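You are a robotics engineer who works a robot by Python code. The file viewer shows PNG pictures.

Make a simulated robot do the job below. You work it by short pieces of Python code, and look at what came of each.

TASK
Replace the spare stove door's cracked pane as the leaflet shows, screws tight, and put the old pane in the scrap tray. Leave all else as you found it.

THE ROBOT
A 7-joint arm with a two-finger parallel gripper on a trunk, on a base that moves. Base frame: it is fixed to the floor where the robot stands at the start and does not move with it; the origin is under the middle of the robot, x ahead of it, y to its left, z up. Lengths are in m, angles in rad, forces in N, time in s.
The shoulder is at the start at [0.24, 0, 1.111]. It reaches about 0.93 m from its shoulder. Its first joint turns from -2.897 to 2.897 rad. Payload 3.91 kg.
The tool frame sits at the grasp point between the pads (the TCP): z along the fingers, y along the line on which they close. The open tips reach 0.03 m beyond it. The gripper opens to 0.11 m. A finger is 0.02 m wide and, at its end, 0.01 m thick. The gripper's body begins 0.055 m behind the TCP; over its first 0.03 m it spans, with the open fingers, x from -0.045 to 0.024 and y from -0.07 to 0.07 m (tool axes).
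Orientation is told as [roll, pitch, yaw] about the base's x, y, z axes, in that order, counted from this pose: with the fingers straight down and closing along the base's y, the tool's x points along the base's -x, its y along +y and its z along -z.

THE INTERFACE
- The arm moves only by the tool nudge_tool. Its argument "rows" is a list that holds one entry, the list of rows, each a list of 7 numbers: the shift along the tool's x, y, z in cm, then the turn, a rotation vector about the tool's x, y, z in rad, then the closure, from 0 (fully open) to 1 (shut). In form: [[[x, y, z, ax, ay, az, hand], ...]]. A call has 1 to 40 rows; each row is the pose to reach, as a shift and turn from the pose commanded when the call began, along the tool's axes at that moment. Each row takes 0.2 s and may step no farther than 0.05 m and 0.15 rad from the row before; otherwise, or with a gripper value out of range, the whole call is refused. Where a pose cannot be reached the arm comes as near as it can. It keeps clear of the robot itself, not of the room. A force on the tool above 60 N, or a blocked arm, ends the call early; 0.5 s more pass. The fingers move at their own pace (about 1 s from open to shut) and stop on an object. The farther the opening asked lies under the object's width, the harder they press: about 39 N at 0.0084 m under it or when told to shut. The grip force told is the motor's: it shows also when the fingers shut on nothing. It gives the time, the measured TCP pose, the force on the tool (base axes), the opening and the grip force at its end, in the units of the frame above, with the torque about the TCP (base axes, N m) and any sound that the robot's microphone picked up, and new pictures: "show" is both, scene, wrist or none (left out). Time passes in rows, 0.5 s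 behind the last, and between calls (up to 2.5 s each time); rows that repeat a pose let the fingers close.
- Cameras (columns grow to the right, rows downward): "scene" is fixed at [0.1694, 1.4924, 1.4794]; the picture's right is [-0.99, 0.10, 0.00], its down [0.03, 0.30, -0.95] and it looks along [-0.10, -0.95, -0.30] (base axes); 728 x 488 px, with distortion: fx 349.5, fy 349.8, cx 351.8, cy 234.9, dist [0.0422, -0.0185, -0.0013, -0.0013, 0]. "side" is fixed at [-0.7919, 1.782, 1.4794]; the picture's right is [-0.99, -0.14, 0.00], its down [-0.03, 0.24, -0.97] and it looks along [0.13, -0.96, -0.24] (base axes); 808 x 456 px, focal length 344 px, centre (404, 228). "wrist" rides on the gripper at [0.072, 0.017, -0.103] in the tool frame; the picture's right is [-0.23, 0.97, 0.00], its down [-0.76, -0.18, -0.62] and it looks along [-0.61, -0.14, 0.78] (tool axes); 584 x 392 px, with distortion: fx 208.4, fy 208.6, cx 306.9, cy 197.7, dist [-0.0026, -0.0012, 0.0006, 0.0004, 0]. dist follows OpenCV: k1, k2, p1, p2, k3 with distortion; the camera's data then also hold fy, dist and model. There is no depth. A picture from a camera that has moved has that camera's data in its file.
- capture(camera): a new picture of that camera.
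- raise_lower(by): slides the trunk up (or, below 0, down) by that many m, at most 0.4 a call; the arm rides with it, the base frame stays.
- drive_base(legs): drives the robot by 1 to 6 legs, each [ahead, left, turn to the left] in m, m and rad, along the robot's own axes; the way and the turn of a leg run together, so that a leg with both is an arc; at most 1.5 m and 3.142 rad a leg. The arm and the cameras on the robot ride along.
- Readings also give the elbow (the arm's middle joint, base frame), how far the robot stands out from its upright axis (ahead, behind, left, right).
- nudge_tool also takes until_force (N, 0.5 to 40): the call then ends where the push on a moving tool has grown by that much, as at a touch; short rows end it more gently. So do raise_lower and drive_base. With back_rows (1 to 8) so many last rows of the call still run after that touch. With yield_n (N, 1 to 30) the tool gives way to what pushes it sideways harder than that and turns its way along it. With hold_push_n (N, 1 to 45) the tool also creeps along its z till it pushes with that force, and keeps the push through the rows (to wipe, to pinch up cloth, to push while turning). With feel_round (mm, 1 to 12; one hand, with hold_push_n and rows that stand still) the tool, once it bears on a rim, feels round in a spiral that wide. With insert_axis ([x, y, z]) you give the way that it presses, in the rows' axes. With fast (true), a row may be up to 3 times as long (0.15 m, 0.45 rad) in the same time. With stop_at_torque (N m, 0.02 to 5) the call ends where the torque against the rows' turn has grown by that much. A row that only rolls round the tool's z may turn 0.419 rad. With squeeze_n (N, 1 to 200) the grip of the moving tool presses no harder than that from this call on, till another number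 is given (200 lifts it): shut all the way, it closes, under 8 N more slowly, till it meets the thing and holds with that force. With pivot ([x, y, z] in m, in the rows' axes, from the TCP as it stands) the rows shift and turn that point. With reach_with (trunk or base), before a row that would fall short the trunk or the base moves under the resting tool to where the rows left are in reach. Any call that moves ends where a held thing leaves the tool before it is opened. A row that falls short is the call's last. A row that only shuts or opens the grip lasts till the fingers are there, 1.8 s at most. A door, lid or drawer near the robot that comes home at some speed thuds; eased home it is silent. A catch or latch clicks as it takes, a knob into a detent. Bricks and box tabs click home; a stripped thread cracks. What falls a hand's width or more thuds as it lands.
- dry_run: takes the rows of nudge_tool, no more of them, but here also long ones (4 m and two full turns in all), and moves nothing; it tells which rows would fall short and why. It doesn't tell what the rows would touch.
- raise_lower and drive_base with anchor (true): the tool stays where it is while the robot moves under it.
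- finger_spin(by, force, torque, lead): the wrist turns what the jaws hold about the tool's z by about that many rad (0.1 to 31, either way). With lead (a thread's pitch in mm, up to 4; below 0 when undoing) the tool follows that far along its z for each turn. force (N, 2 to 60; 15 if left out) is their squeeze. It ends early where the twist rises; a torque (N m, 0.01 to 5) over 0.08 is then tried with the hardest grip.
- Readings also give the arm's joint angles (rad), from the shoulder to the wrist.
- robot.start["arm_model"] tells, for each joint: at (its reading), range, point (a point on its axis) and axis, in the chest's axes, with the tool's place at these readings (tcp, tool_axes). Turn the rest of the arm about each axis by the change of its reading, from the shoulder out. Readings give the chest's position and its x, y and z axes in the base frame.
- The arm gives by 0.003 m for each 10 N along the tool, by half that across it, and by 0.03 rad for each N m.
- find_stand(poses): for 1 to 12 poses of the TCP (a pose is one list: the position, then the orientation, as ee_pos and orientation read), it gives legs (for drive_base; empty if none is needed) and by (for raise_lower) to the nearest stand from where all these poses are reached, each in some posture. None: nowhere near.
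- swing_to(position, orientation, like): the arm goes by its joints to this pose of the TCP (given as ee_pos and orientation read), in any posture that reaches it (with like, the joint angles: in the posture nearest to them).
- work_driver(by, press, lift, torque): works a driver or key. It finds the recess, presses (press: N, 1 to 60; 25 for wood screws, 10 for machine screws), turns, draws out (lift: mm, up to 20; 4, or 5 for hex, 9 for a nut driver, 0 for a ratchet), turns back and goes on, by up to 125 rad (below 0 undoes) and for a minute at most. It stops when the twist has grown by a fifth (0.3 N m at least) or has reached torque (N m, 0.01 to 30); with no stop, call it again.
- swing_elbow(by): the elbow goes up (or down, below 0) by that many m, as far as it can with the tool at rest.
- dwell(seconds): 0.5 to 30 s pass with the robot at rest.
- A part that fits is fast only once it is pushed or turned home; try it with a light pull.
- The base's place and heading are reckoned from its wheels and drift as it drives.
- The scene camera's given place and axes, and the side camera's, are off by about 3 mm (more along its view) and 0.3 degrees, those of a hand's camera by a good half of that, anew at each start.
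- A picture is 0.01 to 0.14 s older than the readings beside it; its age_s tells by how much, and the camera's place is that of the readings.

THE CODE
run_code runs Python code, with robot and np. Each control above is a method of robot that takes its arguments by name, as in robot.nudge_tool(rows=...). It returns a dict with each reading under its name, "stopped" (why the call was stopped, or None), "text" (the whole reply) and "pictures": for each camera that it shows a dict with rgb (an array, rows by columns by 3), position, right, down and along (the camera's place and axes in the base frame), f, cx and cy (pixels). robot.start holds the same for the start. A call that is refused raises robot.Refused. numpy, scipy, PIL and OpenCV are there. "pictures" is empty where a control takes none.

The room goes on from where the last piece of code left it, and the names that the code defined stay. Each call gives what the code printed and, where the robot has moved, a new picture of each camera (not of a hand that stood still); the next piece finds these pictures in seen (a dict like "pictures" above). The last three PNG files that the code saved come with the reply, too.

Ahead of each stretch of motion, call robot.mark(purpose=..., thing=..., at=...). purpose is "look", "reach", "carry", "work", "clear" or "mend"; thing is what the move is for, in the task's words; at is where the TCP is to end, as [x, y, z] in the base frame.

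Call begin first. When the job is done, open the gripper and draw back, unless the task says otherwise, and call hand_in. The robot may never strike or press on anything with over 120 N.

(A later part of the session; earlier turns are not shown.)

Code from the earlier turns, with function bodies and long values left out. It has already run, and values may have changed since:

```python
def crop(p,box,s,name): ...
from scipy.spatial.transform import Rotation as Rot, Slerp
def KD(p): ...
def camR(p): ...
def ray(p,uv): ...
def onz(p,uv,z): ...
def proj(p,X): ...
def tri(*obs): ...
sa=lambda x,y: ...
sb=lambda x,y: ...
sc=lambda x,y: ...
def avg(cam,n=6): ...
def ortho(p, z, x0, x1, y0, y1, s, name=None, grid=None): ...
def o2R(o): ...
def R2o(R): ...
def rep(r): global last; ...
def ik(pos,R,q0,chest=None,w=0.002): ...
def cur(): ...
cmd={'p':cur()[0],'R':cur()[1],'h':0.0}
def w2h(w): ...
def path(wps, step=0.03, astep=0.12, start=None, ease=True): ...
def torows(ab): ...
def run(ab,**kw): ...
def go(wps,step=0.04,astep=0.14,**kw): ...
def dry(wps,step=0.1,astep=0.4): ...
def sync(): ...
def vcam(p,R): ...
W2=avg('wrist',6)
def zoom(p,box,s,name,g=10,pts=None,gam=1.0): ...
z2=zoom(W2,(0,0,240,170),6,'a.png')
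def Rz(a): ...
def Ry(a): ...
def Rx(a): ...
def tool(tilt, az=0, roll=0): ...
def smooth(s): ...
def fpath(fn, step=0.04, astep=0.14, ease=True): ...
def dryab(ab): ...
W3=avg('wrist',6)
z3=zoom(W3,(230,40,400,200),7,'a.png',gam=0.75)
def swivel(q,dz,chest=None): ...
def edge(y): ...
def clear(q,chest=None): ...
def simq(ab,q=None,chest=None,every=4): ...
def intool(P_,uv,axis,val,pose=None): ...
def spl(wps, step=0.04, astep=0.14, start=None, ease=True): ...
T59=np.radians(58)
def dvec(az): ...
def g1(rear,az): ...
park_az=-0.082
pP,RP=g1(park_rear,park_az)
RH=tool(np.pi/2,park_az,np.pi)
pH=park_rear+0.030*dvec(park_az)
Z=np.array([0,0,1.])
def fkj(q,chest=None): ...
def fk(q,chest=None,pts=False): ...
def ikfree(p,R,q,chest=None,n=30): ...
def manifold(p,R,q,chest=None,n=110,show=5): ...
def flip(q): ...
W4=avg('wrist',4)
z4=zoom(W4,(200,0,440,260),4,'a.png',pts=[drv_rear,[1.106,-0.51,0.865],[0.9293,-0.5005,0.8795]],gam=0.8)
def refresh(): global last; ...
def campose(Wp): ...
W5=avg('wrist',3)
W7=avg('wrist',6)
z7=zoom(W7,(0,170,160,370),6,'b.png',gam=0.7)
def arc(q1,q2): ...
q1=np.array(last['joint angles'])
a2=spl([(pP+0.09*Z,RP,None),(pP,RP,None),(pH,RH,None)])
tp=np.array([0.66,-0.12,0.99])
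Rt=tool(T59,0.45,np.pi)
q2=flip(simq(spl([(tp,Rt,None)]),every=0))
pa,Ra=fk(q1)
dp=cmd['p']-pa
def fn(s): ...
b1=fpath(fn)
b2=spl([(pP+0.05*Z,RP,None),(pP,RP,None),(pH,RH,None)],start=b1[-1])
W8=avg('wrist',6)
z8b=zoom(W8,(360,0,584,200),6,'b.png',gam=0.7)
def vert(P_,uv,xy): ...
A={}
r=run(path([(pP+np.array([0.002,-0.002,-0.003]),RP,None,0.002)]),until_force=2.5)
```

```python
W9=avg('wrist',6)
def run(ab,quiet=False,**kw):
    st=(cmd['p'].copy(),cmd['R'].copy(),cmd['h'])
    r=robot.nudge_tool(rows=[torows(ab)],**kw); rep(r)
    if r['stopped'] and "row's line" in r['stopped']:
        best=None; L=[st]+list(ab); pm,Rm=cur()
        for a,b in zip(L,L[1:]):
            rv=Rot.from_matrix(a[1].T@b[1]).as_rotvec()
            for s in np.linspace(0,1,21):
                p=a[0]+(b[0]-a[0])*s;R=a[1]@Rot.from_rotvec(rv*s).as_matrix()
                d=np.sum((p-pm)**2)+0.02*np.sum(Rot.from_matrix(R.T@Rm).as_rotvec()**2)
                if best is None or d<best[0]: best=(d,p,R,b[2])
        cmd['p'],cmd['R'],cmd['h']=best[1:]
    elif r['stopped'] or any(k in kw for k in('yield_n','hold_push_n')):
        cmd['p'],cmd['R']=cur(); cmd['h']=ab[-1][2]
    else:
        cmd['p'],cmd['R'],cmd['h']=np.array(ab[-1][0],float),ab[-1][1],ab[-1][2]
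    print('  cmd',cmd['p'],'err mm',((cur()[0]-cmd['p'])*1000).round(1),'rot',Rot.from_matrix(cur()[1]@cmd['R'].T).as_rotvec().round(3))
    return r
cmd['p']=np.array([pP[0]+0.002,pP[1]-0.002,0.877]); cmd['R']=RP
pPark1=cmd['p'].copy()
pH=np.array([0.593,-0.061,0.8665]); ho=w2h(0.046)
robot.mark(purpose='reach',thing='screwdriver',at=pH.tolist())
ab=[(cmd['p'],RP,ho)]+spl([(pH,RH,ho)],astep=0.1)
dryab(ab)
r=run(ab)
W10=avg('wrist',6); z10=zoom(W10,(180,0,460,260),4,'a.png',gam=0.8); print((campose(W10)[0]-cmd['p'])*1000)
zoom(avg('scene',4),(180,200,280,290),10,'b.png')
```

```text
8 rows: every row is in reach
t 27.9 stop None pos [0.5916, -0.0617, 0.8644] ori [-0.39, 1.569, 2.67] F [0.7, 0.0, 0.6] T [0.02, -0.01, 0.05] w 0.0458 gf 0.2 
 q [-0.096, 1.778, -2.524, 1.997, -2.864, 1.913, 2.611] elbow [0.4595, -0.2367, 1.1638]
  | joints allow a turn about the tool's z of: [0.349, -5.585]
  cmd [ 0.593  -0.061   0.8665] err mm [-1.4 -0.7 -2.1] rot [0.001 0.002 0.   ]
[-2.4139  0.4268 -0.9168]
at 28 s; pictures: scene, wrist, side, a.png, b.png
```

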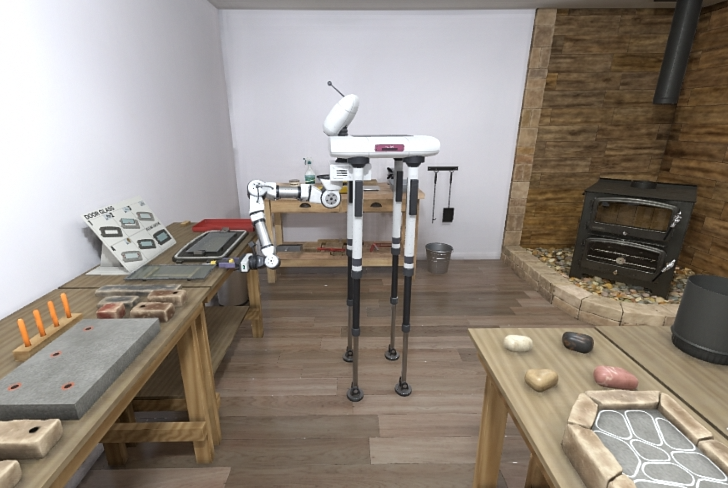

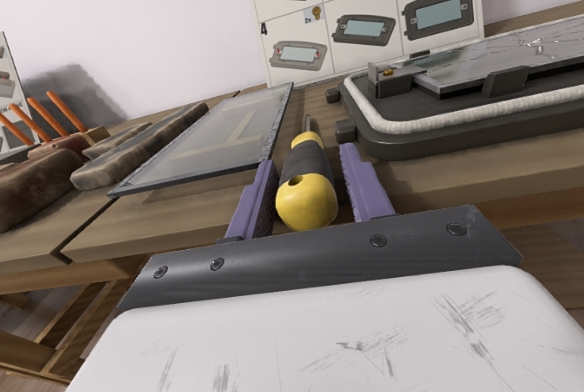

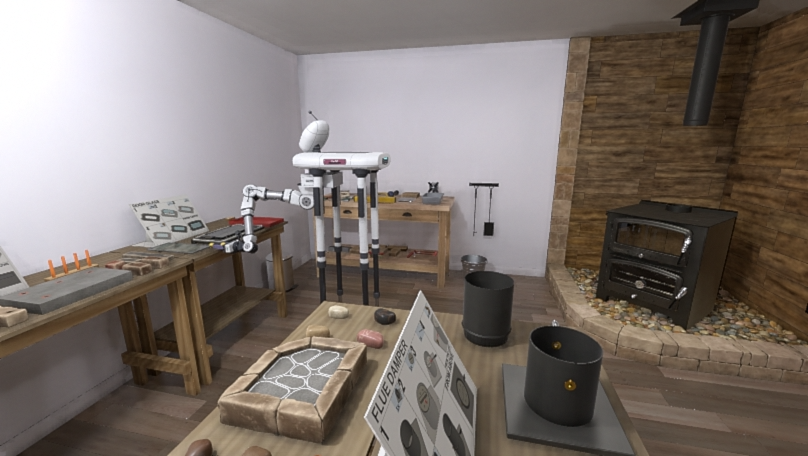

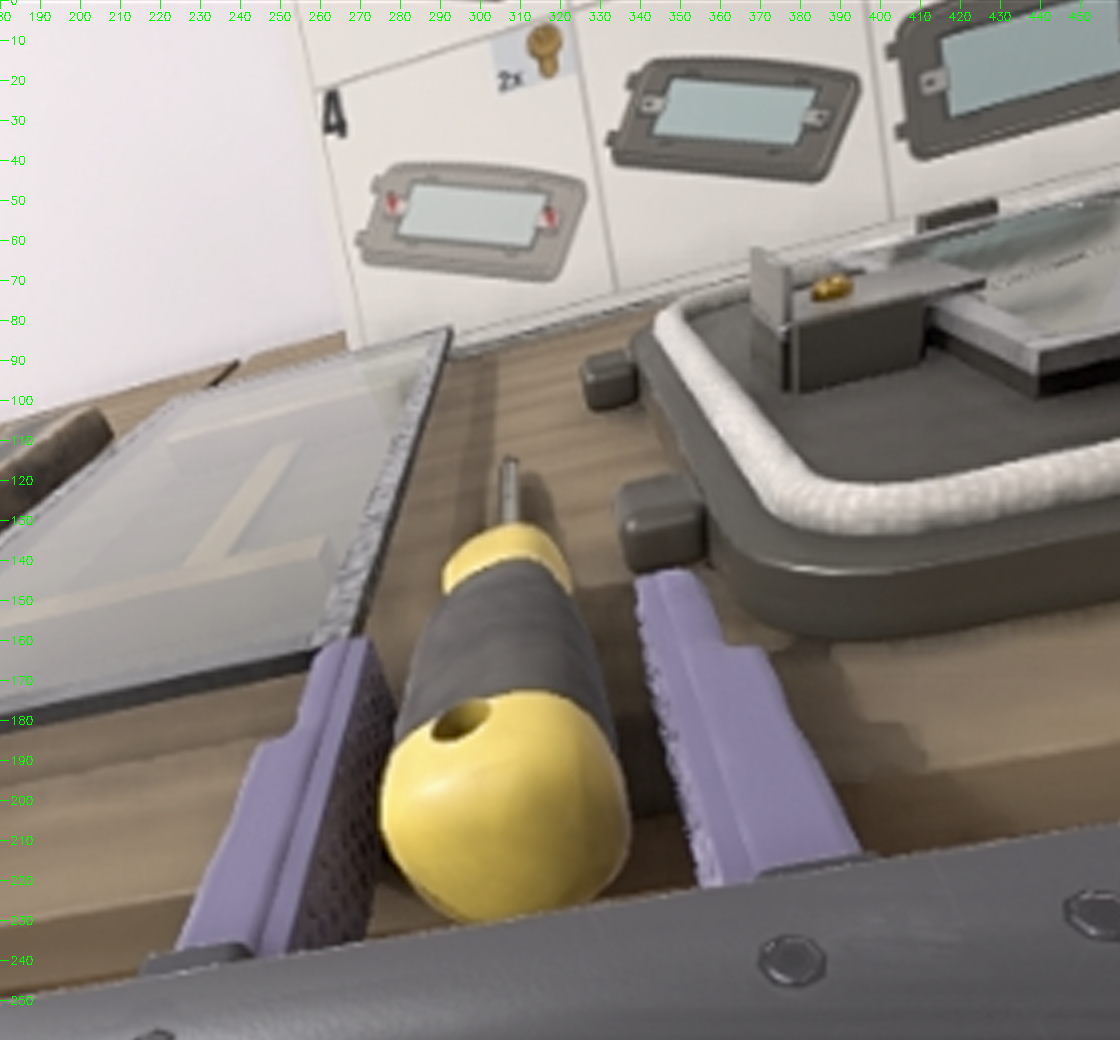

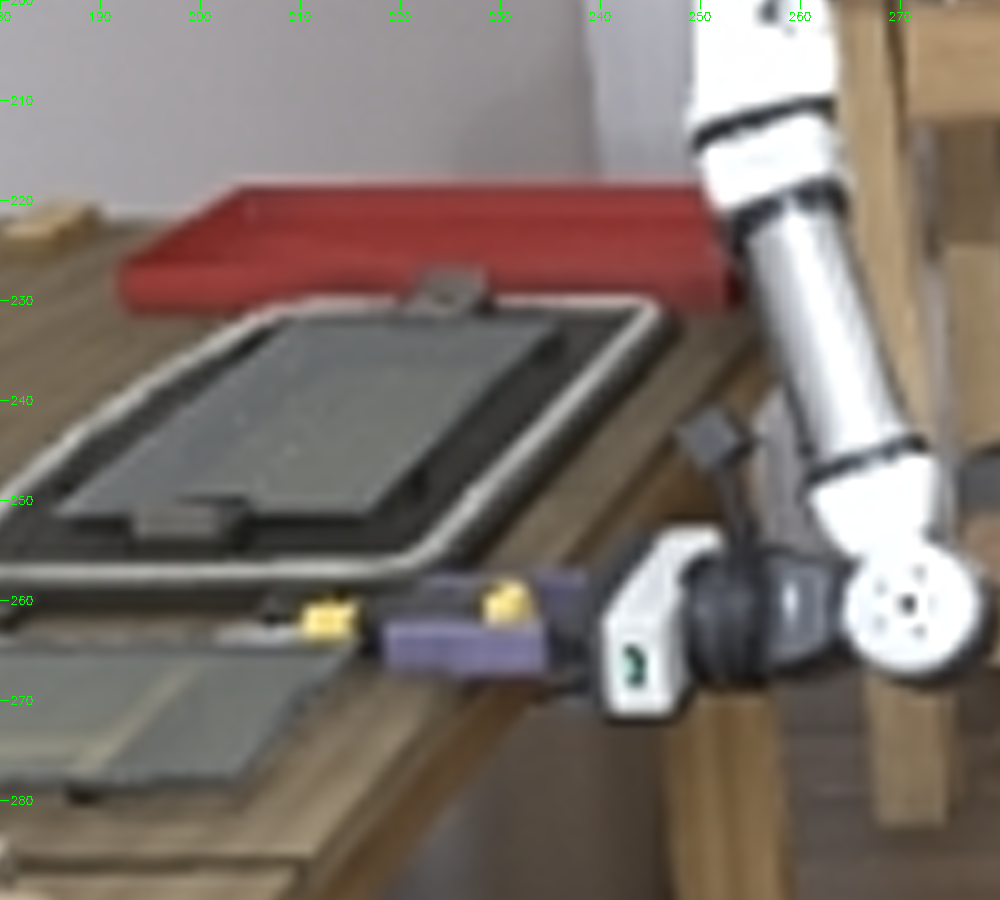

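```python
print('tip',intool(W10,z10(510,457),2,0.164),'hole',tri((W9,(304.2,198.5)),(W10,z10(461,720))))
r=run([(cmd['p'],cmd['R'],1.0)],squeeze_n=200)
W11=avg('wrist',6); z11=zoom(W11,(240,90,380,240),7,'a.png',gam=0.8)
z10b=zoom(W10,(350,20,584,170),6.5,'b.png',gam=0.55)
z9b=zoom(W9,(350,0,584,150),6.5,'c.png',gam=0.55)
```

```text
tip [-0.0061 -0.0004  0.164 ] hole (array([ 0.5766, -0.0569,  0.8814]), [array([ 0.6, -0.2]), array([-0.7,  0.1])])
t 29.1 stop None pos [0.5921, -0.0616, 0.8647] ori [-0.479, 1.569, 2.577] F [-0.4, 0.2, -0.4] T [0.01, 0.03, -0.03] w 0.033 gf 39.1 
 q [-0.094, 1.778, -2.522, 1.997, -2.866, 1.913, 2.609] elbow [0.4595, -0.2367, 1.1638]
  | mean force: [-0.14, 0.06, 0.26]
  | joints allow a turn about the tool's z of: [0.349, -5.585]
  cmd [ 0.593  -0.061   0.8665] err mm [-0.9 -0.6 -1.8] rot [ 0.001  0.002 -0.004]
at 29 s; pictures: scene, wrist, side, a.png, b.png, c.png
```

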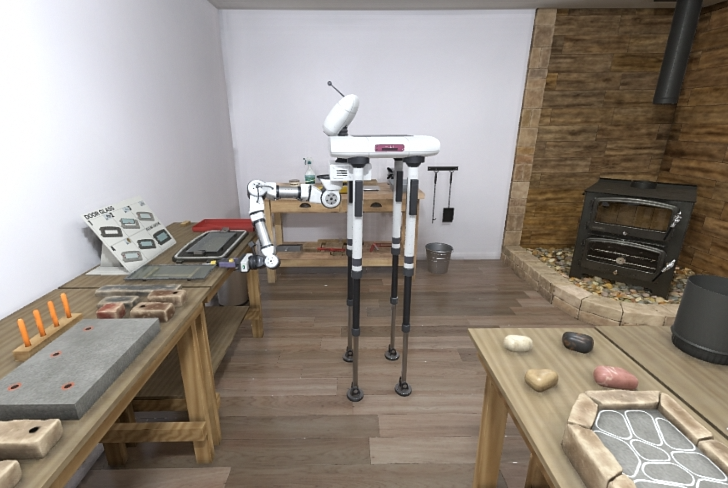

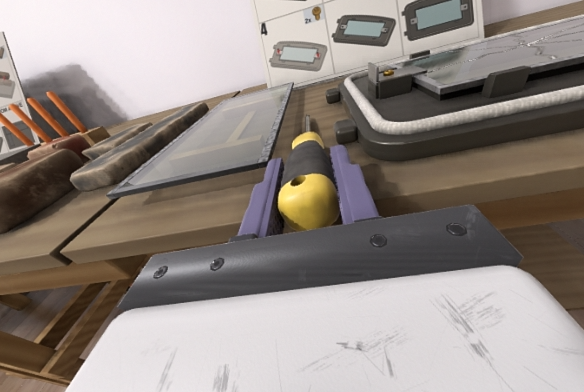

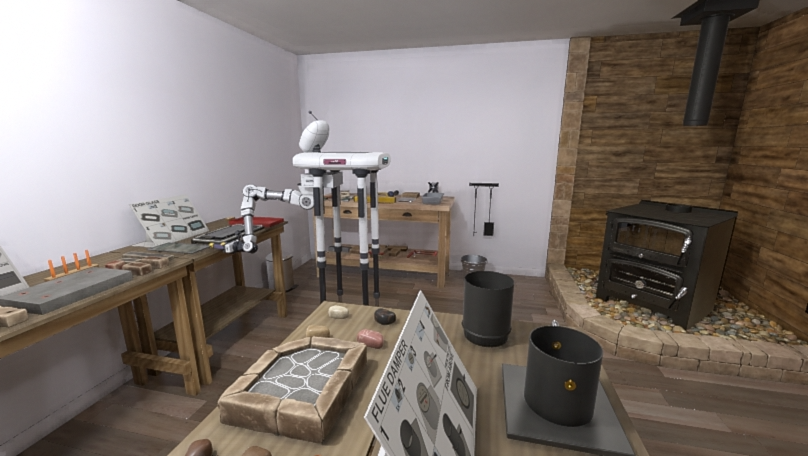

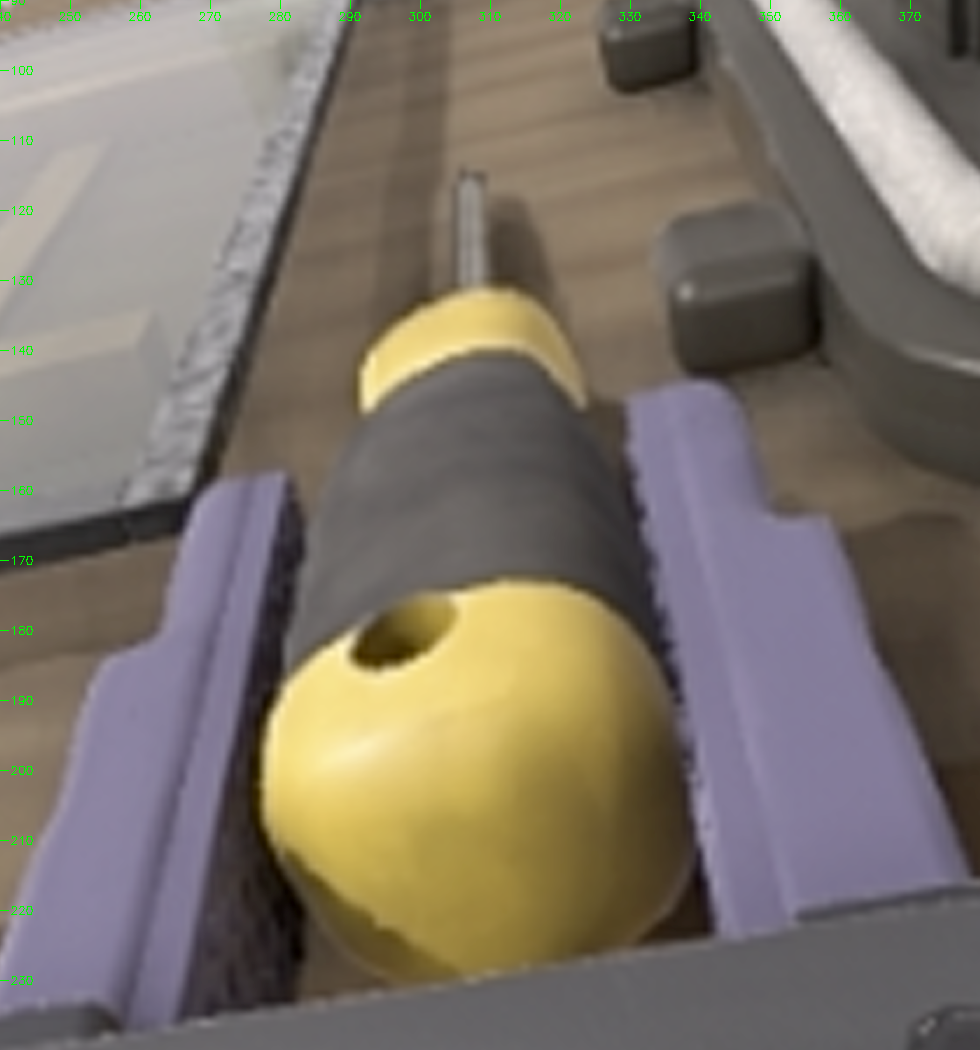

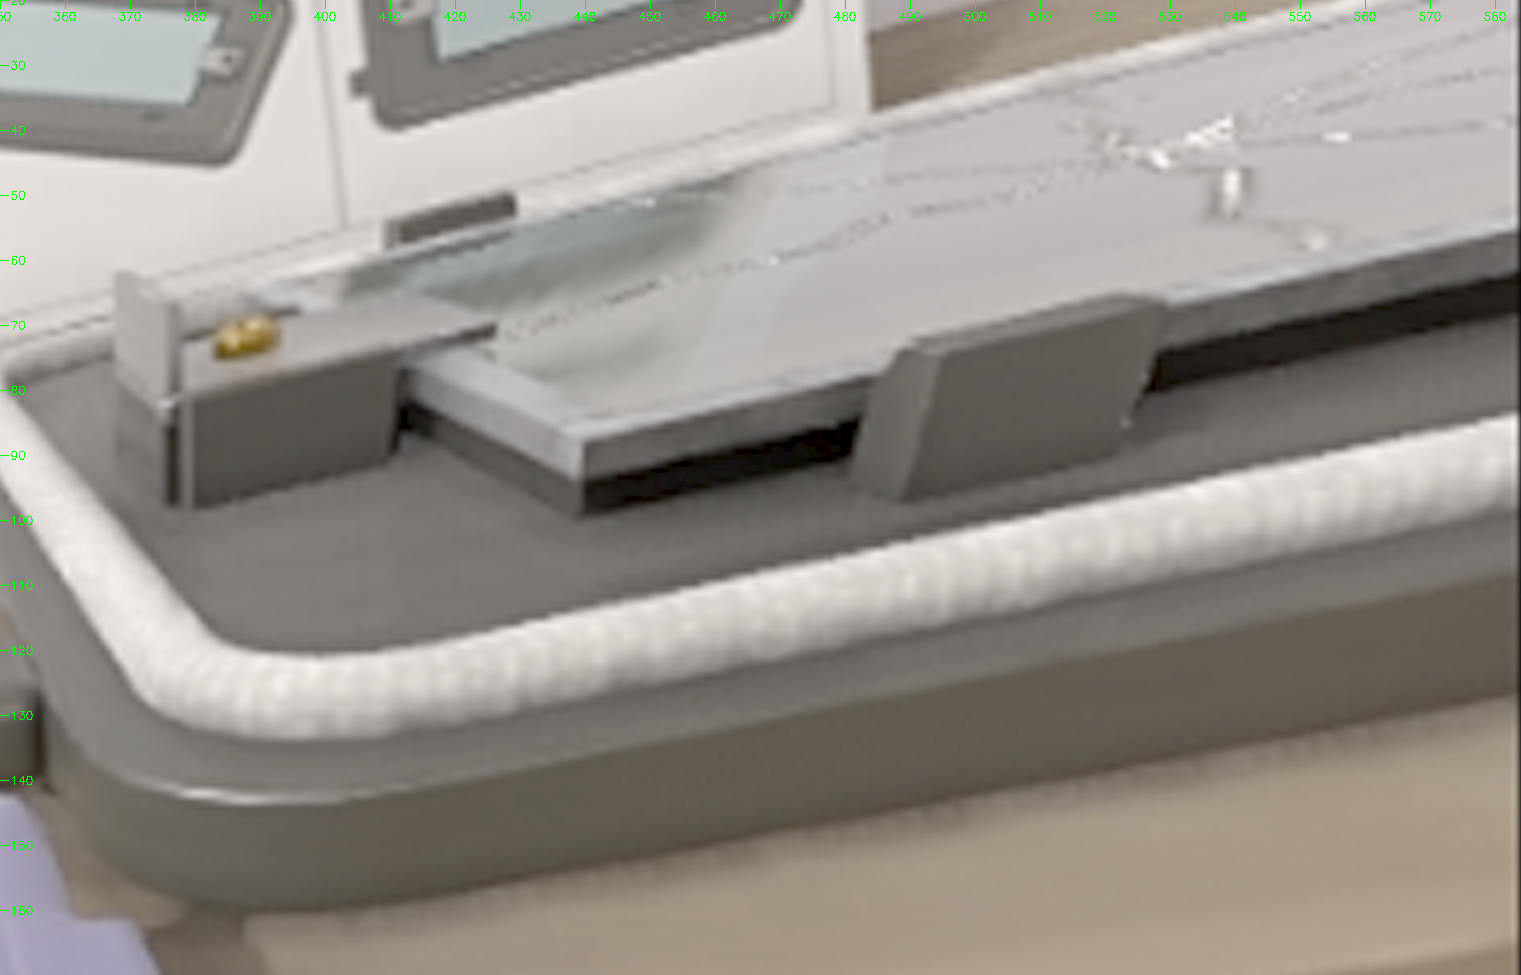

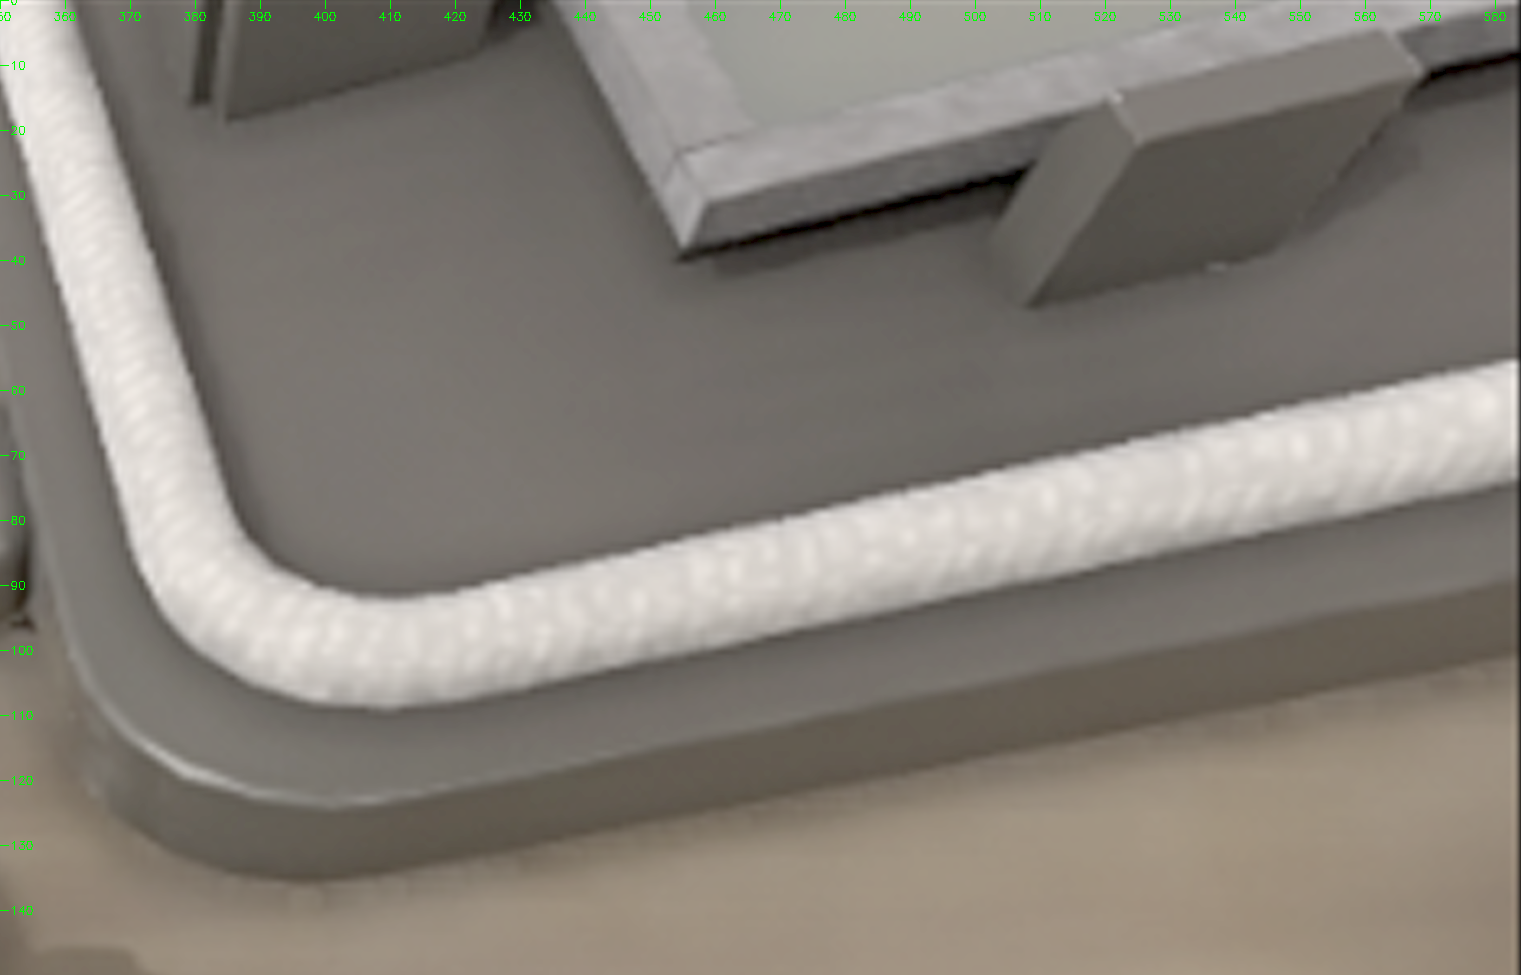

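```python
t3=tri((W3,z3(540,70)),(W4,z4(369,183)),(W5,(289.5,29.2))); print('tip on bench',t3)
p5,R5=campose(W5); tl=R5.T@(t3[0]-p5); hl=tri((W3,z3(600,796)),(W4,z4(430,831)),(W5,(304,198.5)),(W2,z2(803,521))); print(hl, np.linalg.norm((t3[0]-hl[0])[:2]))
p9,R9=campose(W9); p11,R11=campose(W11); print('tip in new grip',R11.T@(p9+R9@tl-p11))
for L in (0.16,0.165,0.17): print(intool(W11,z11(471,171),2,L), intool(W11,z11(471,175),2,L-0.008))
print('hole',intool(W11,z11(403,633),0,0.0155))
for nm,obs in [('pane nl',[(W8,z8b(440,498)),(W9,z9b(703,204)),(W10,z10b(583,442))]),('pane nl bot',[(W8,z8b(436,519)),(W9,z9b(688,250)),(W10,z10b(581,482))]),('seat bot',[(W9,z9b(677,261)),(W10,z10b(580,516))]),
   ('lug top',[(W8,z8b(735,477)),(W9,z9b(1141,141)),(W10,z10b(941,354))]),('lug bot',[(W8,z8b(680,565)),(W9,z9b(1025,309)),(W10,z10b(905,502))]),
   ('rib bot',[(W8,z8b(106,386)),(W9,z9b(224,123)),(W10,z10b(191,509))]),('clip near in',[(W8,z8b(427,200)),(W10,z10b(496,323))]),('tab top',[(W8,z8b(119,192)),(W10,z10b(173,303))])]:
    print(nm,tri(*obs))
```

```text
tip on bench (array([ 1.1334, -0.5104,  0.8466]), [array([ 0.5, -0.2]), array([-0.1, -0.1]), array([-0.6,  0.5])])
(array([ 0.9295, -0.501 ,  0.879 ]), [array([0.5, 0.2]), array([-0.5, -0.3]), array([-0.4, -0. ]), array([-0.,  0.])]) 0.20411655983775542
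tip in new grip [-0.019  -0.0033  0.1901]
[-0.0051 -0.0004  0.16  ] [-0.0034 -0.      0.152 ]
[-0.0066 -0.0007  0.165 ] [-0.0049 -0.0003  0.157 ]
[-0.0081 -0.0011  0.17  ] [-0.0064 -0.0007  0.162 ]
hole [ 0.0155 -0.001  -0.0146]
pane nl (array([ 0.6647, -0.1807,  0.8788]), [array([-0.3, -0.5]), array([-0.1,  1. ]), array([ 0.3, -0.3])])
pane nl bot (array([ 0.6654, -0.182 ,  0.8736]), [array([-0.6, -0.2]), array([0. , 0.5]), array([ 0.7, -0.3])])
seat bot (array([ 0.6726, -0.1868,  0.8666]), [array([-0.4,  0.1]), array([ 0.3, -0.1])])
lug top (array([ 0.6505, -0.2121,  0.883 ]), [array([-0.6, -0.5]), array([-0.5,  1.2]), array([ 1. , -0.6])])
lug bot (array([ 0.6508, -0.2131,  0.8667]), [array([-1.2, -0.3]), array([0.4, 0.5]), array([ 1. , -0.3])])
rib bot (array([ 0.7175, -0.1506,  0.8668]), [array([-0.2, -0.2]), array([-0.3,  0.6]), array([ 0.3, -0.2])])
clip near in (array([ 0.7167, -0.1977,  0.8822]), [array([-0.9,  0.2]), array([ 0.9, -0.3])])
tab top (array([ 0.7218, -0.1501,  0.8957]), [array([-0.6,  0.1]), array([ 0.5, -0.2])])
at 29 s; pictures: none, as the robot has not moved
```

```python
def plane(P_,a,b):
    o,d1=ray(P_,a);_,d2=ray(P_,b);n=np.cross(d1,d2);return n/np.linalg.norm(n),o
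n1,o1=plane(W2,z2(790,470),z2(1215,810)); n2,o2=plane(W3,z3(633,860),z3(540,70))
d=np.cross(n1,n2);d/=d[0];print(d,np.degrees(np.arctan(d[2])))
for x in (0.93,1.02,1.12): print(np.linalg.solve(np.array([n1,n2,[1,0,0]]),[n1@o1,n2@o2,x]))
n1,o1=plane(W2,z2(1070,700),z2(1215,810)); n2,o2=plane(W3,z3(581,385),z3(540,70))
d=np.cross(n1,n2);d/=d[0];print(d,np.degrees(np.arctan(d[2])))
print(tri((W9,(289.7,29.4)),(W11,z11(471,171))))
S11=avg('scene',10); D11=avg('side',10)
zoom(S11,(190,250,240,272),28,'a.png',g=5,gam=0.8,pts=[p11+R11@np.array(v) for v in [(0,0,0.18),(0,0,0.08),(0,0,0.03),(0,0,-0.03)]])
zoom(W9,(270,20,330,130),9,'b.png',gam=0.7); zoom(W11,(290,105,330,140),24,'c.png',gam=0.8,g=5)
```

```text
[ 1.     -0.0339 -0.062 ] -3.548182795651881
[ 0.93   -0.5031  0.8646]
[ 1.02   -0.5061  0.859 ]
[ 1.12   -0.5095  0.8528]
[ 1.     -0.025  -0.0823] -4.702518478572439
(array([ 0.764 , -0.0734,  0.8565]), [array([-0.1,  0. ]), array([ 0.1, -0. ])])
at 29 s; pictures: a.png, b.png, c.png
```

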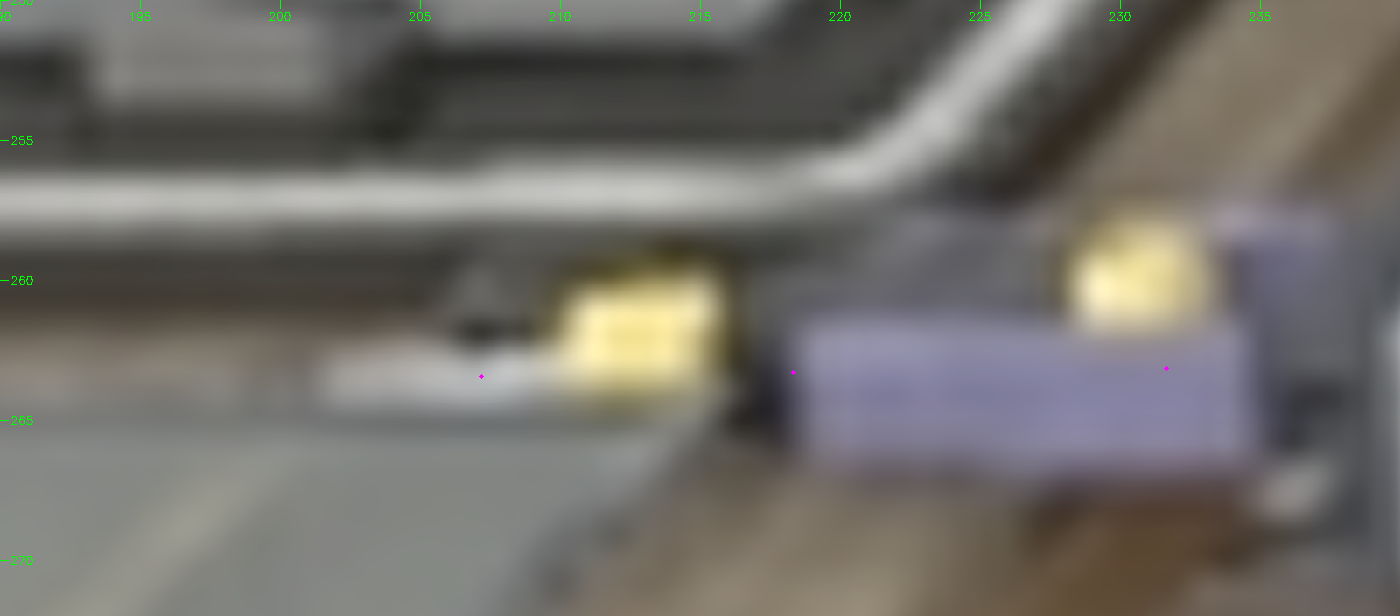

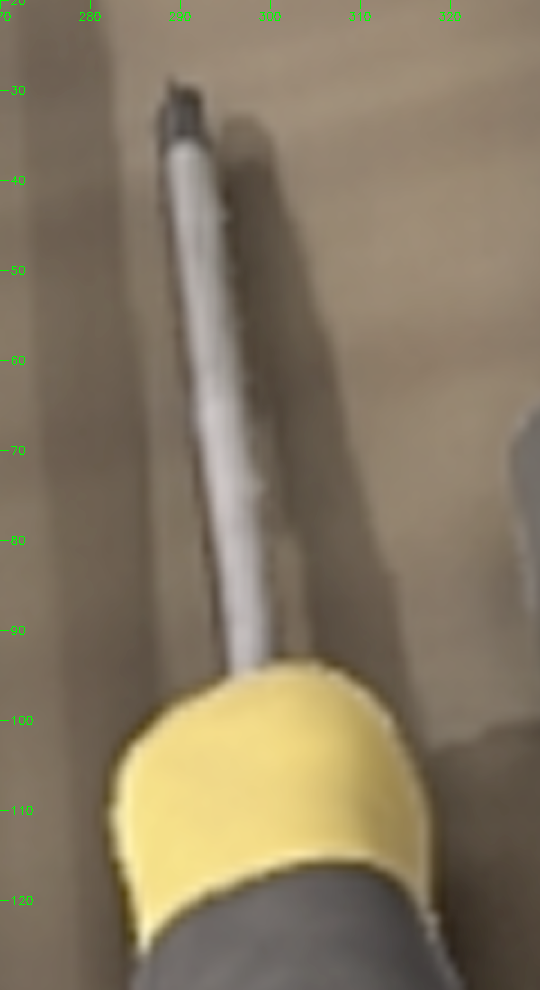

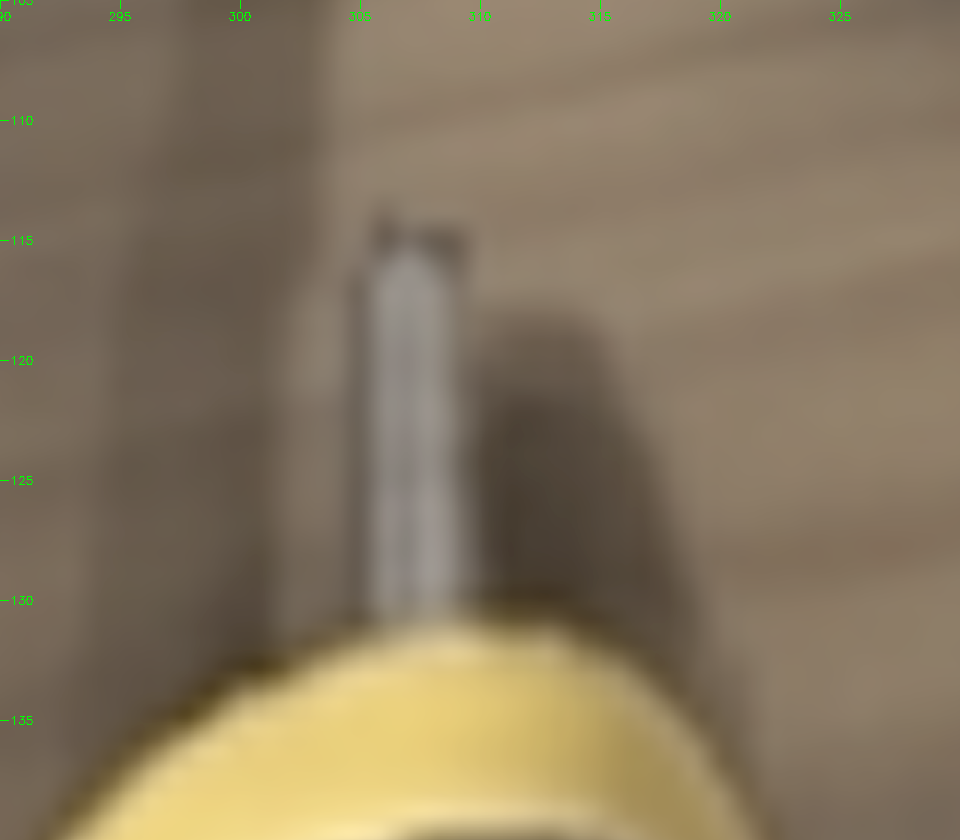

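```python
RH=tool(np.pi/2-0.054,park_az,np.pi); pH=np.array([0.593,-0.061,0.8665])
r=run([(pH,cmd['R'],w2h(0.041)),(pH,RH,w2h(0.041)),(pH,RH,1.0)])
W11=avg('wrist',6); z11=zoom(W11,(280,95,340,165),14,'a.png',gam=0.8,g=5,pts=[campose(W11)[0]+campose(W11)[1]@np.array([0,0,z]) for z in (0.173,0.15,0.12,0.09)])
```

```text
t 30.7 stop None pos [0.5925, -0.0605, 0.8666] ori [-0.038, 1.52, 3.022] F [0.4, -0.7, 1.4] T [0.02, -0.01, 0.02] w 0.0329 gf 38.8 
 q [-0.087, 1.805, -2.51, 2.018, -2.831, 1.868, 2.611] elbow [0.4612, -0.2391, 1.1724]
  | joints allow a turn about the tool's z of: [0.349, -5.585]
  cmd [ 0.593  -0.061   0.8665] err mm [-0.5  0.5  0.1] rot [ 0.002 -0.003  0.   ]
at 31 s; pictures: scene, wrist, side, a.png
```

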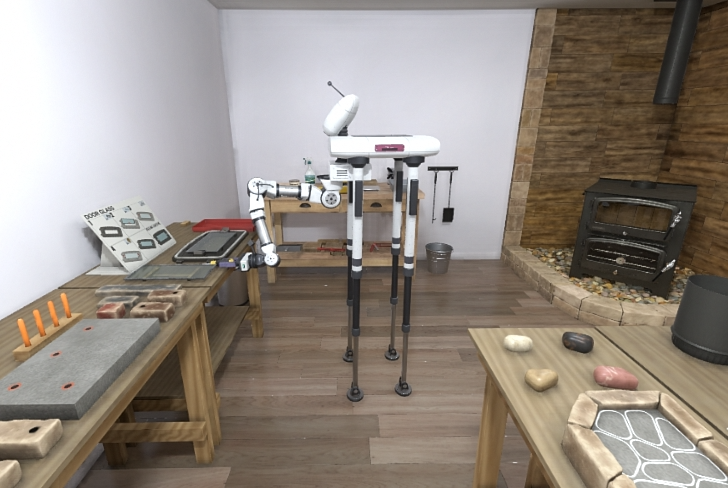

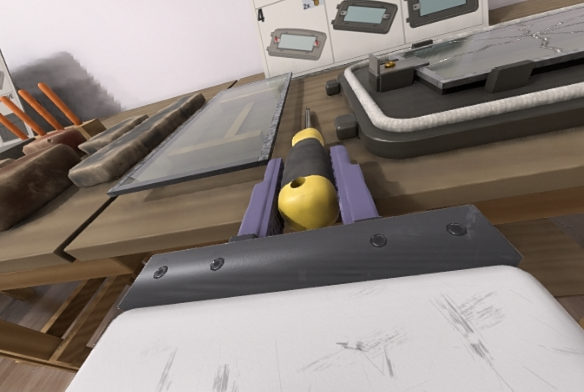

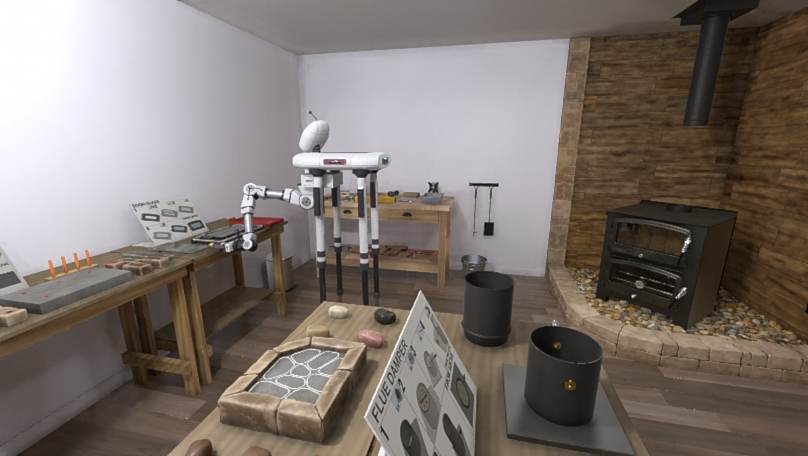

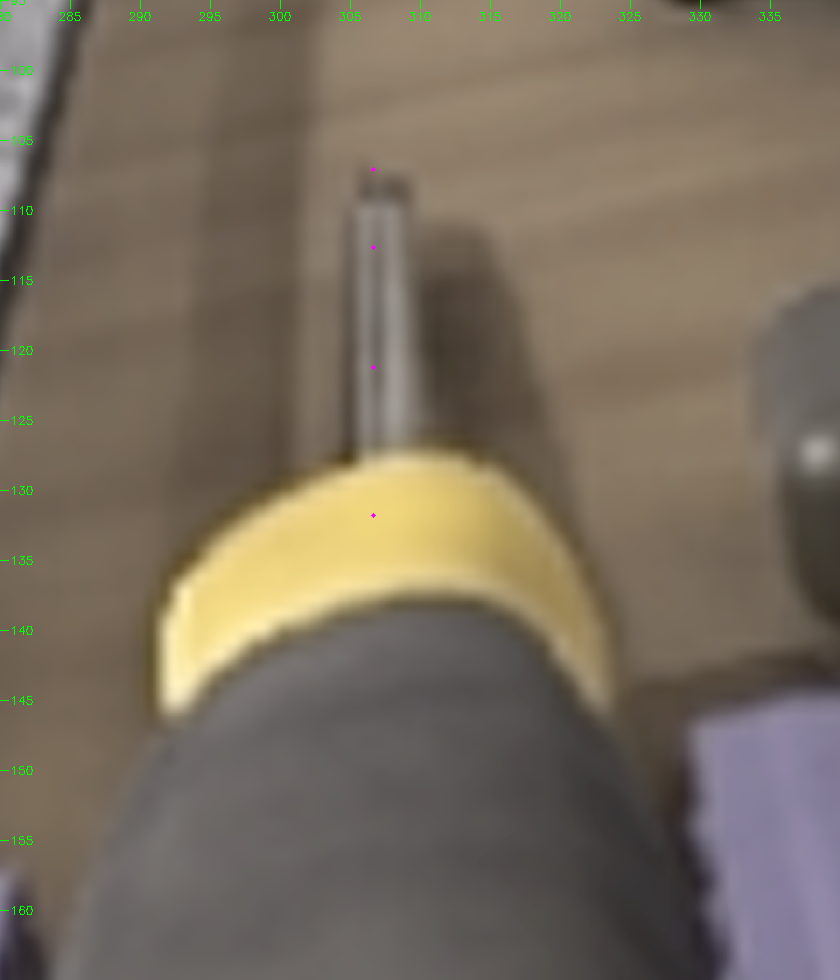

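```python
LT=0.173
scL=np.array([0.742,-0.1695,0.8845]); RV=tool(0,-0.09,np.pi)
def tcp_of(tip,R,L=None): return np.array(tip)-R[:,2]*(L or LT)
Rm=tool(1.25,-0.085,np.pi);Rn=tool(0.6,-0.09,np.pi)
ab=spl([(pH+0.035*Z,RH,None),(tcp_of((0.76,-0.08,0.915),Rm),Rm,None),(tcp_of((0.75,-0.13,0.93),Rn),Rn,None),(tcp_of(scL+0.022*Z,RV),RV,None)])
dryab(ab); simq(ab)
robot.mark(purpose='carry',thing='screwdriver to the left screw',at=ab[-1][0].tolist())
r=run(ab)
W12=avg('wrist',6); z12=zoom(W12,(260,70,360,150),12,'a.png',gam=0.8,g=5,pts=[scL]); print((campose(W12)[0]-cmd['p'])*1000)
ortho(W12,0.878,0.55,0.9,-0.6,0.15,2000,'c.png',0.025)
```

```text
13 rows: every row is in reach
0 [-0.07  1.85 -2.48  2.05 -2.81  1.85  2.59] 0.0 elbow [ 0.457 -0.245  1.19 ] clr 0.141
4 [ 0.38  2.16 -1.91  2.17 -2.26  1.35  2.11] 0.0 elbow [ 0.4   -0.374  1.308] clr 0.237
8 [ 0.57  2.07 -1.62  1.75 -1.55  1.3   1.31] 0.0 elbow [ 0.39  -0.433  1.286] clr 0.327
12 [ 0.31  1.9  -1.64  0.98 -1.26  1.69  0.75] 0.0 elbow [ 0.441 -0.363  1.229] clr 0.317
min clr 0.141
t 33.8 stop None pos [0.7412, -0.1683, 1.0792] ori [0.001, -0.002, 3.052] F [-0.2, -0.1, -0.7] T [0.0, -0.09, -0.03] w 0.0329 gf 38.9 
 q [0.311, 1.813, -1.48, 0.983, -1.417, 1.78, 0.782] elbow [0.4465, -0.3637, 1.2028]
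  | joints allow a turn about the tool's z of: [2.269, -3.665]
  cmd [ 0.742  -0.1695  1.0795] err mm [-0.8  1.2 -0.3] rot [-0.001  0.002  0.   ]
[-1.8298  2.4531  0.5906]
at 34 s; pictures: scene, wrist, side, a.png, c.png
```

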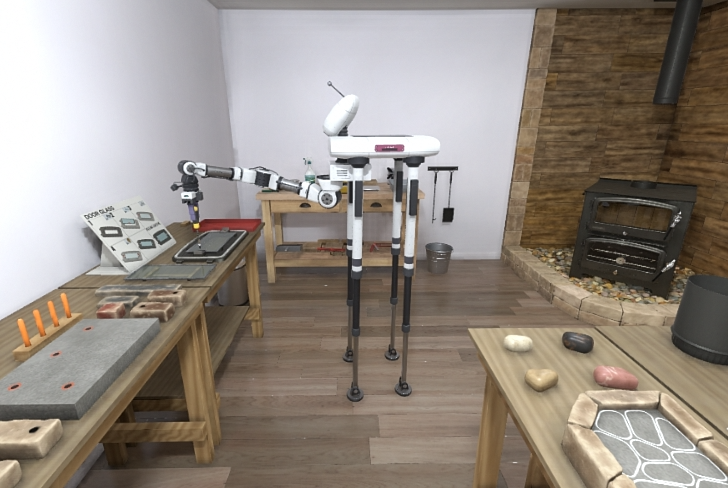

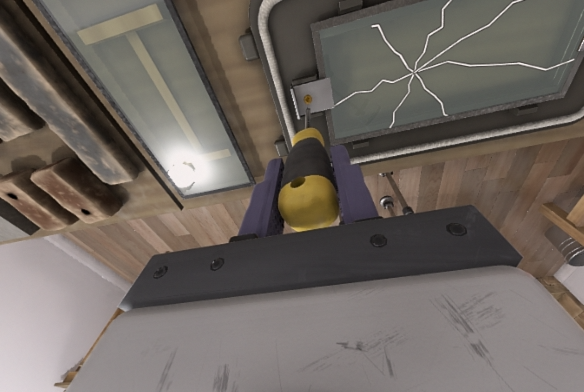

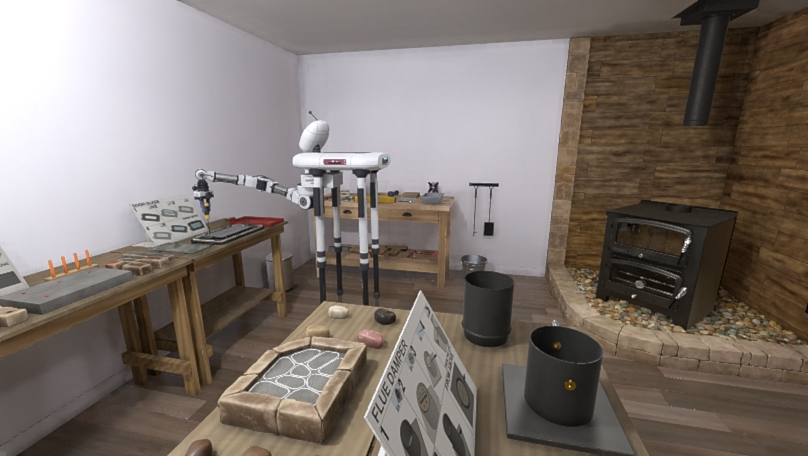

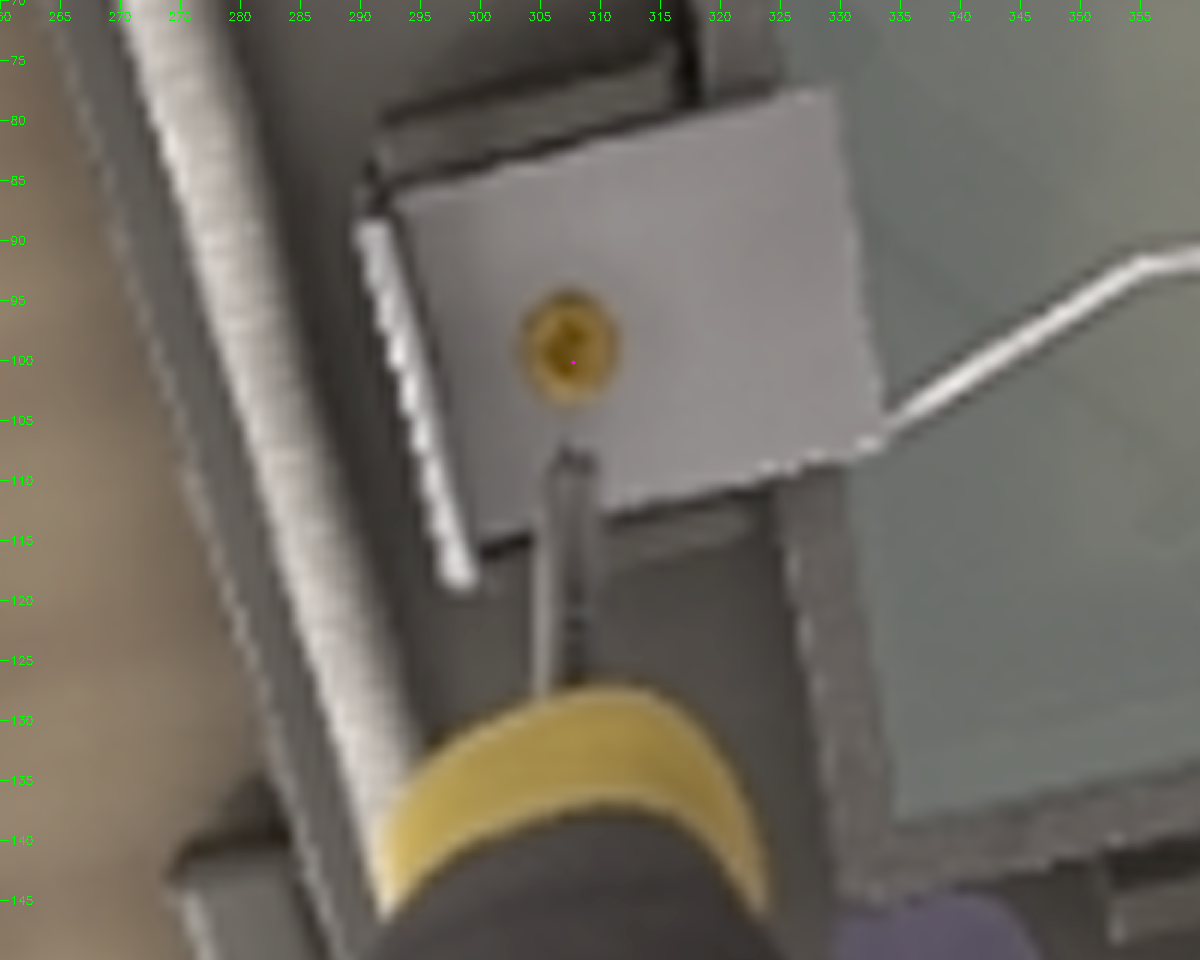

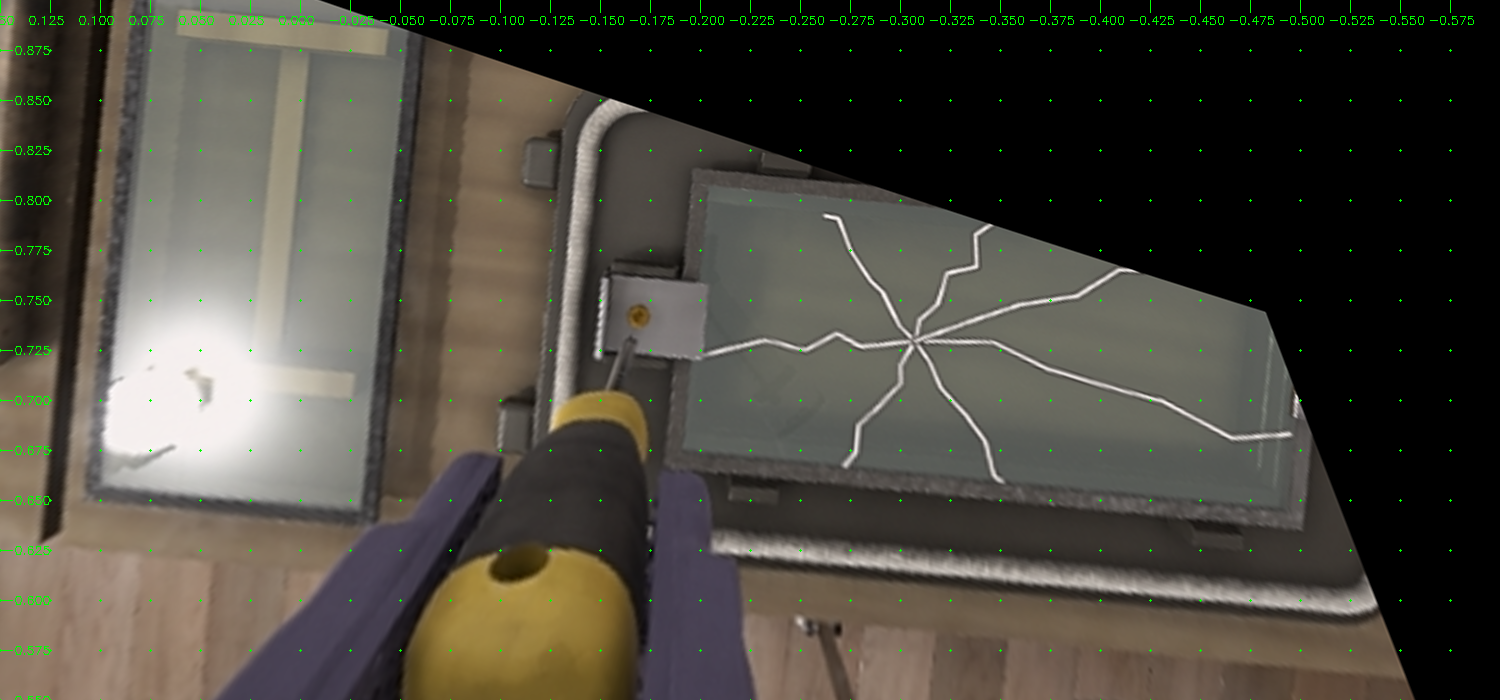

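```python
def tipworld(Wp,uv,L=None):
    p,R=campose(Wp); return p+R@intool(Wp,uv,2,L or LT)
s=onz(W12,(307.5,99.3),0.8845); t=tipworld(W12,(307.6,109.2)); print(s,t,s-t,intool(W12,(307.6,109.2),2,LT))
d=s-t; d[2]+=0.007
r=run(path([(cmd['p']+d,RV,None,0.004)]),until_force=3)
W13=avg('wrist',6); z13=zoom(W13,(280,80,340,130),18,'a.png',gam=0.8,g=5); print((campose(W13)[0]-cmd['p'])*1000)
```

```text
[ 0.7431 -0.1695  0.8845] [ 0.7371 -0.1676  0.9071] [ 0.006  -0.002  -0.0226] [-0.0028  0.0006  0.173 ]
t 35.1 stop None pos [0.7463, -0.17, 1.0635] ori [0.004, 0.003, 3.052] F [0.0, 0.3, -0.9] T [0.03, 0.06, 0.03] w 0.0329 gf 38.9 
 q [0.307, 1.791, -1.496, 0.972, -1.431, 1.756, 0.768] elbow [0.4514, -0.3644, 1.1977]
  | joints allow a turn about the tool's z of: [2.269, -3.665]
  cmd [ 0.748  -0.1715  1.0639] err mm [-1.7  1.5 -0.4] rot [-0.004 -0.003  0.   ]
[-0.8754  1.5822 -1.779 ]
at 35 s; pictures: scene, wrist, side, a.png
```

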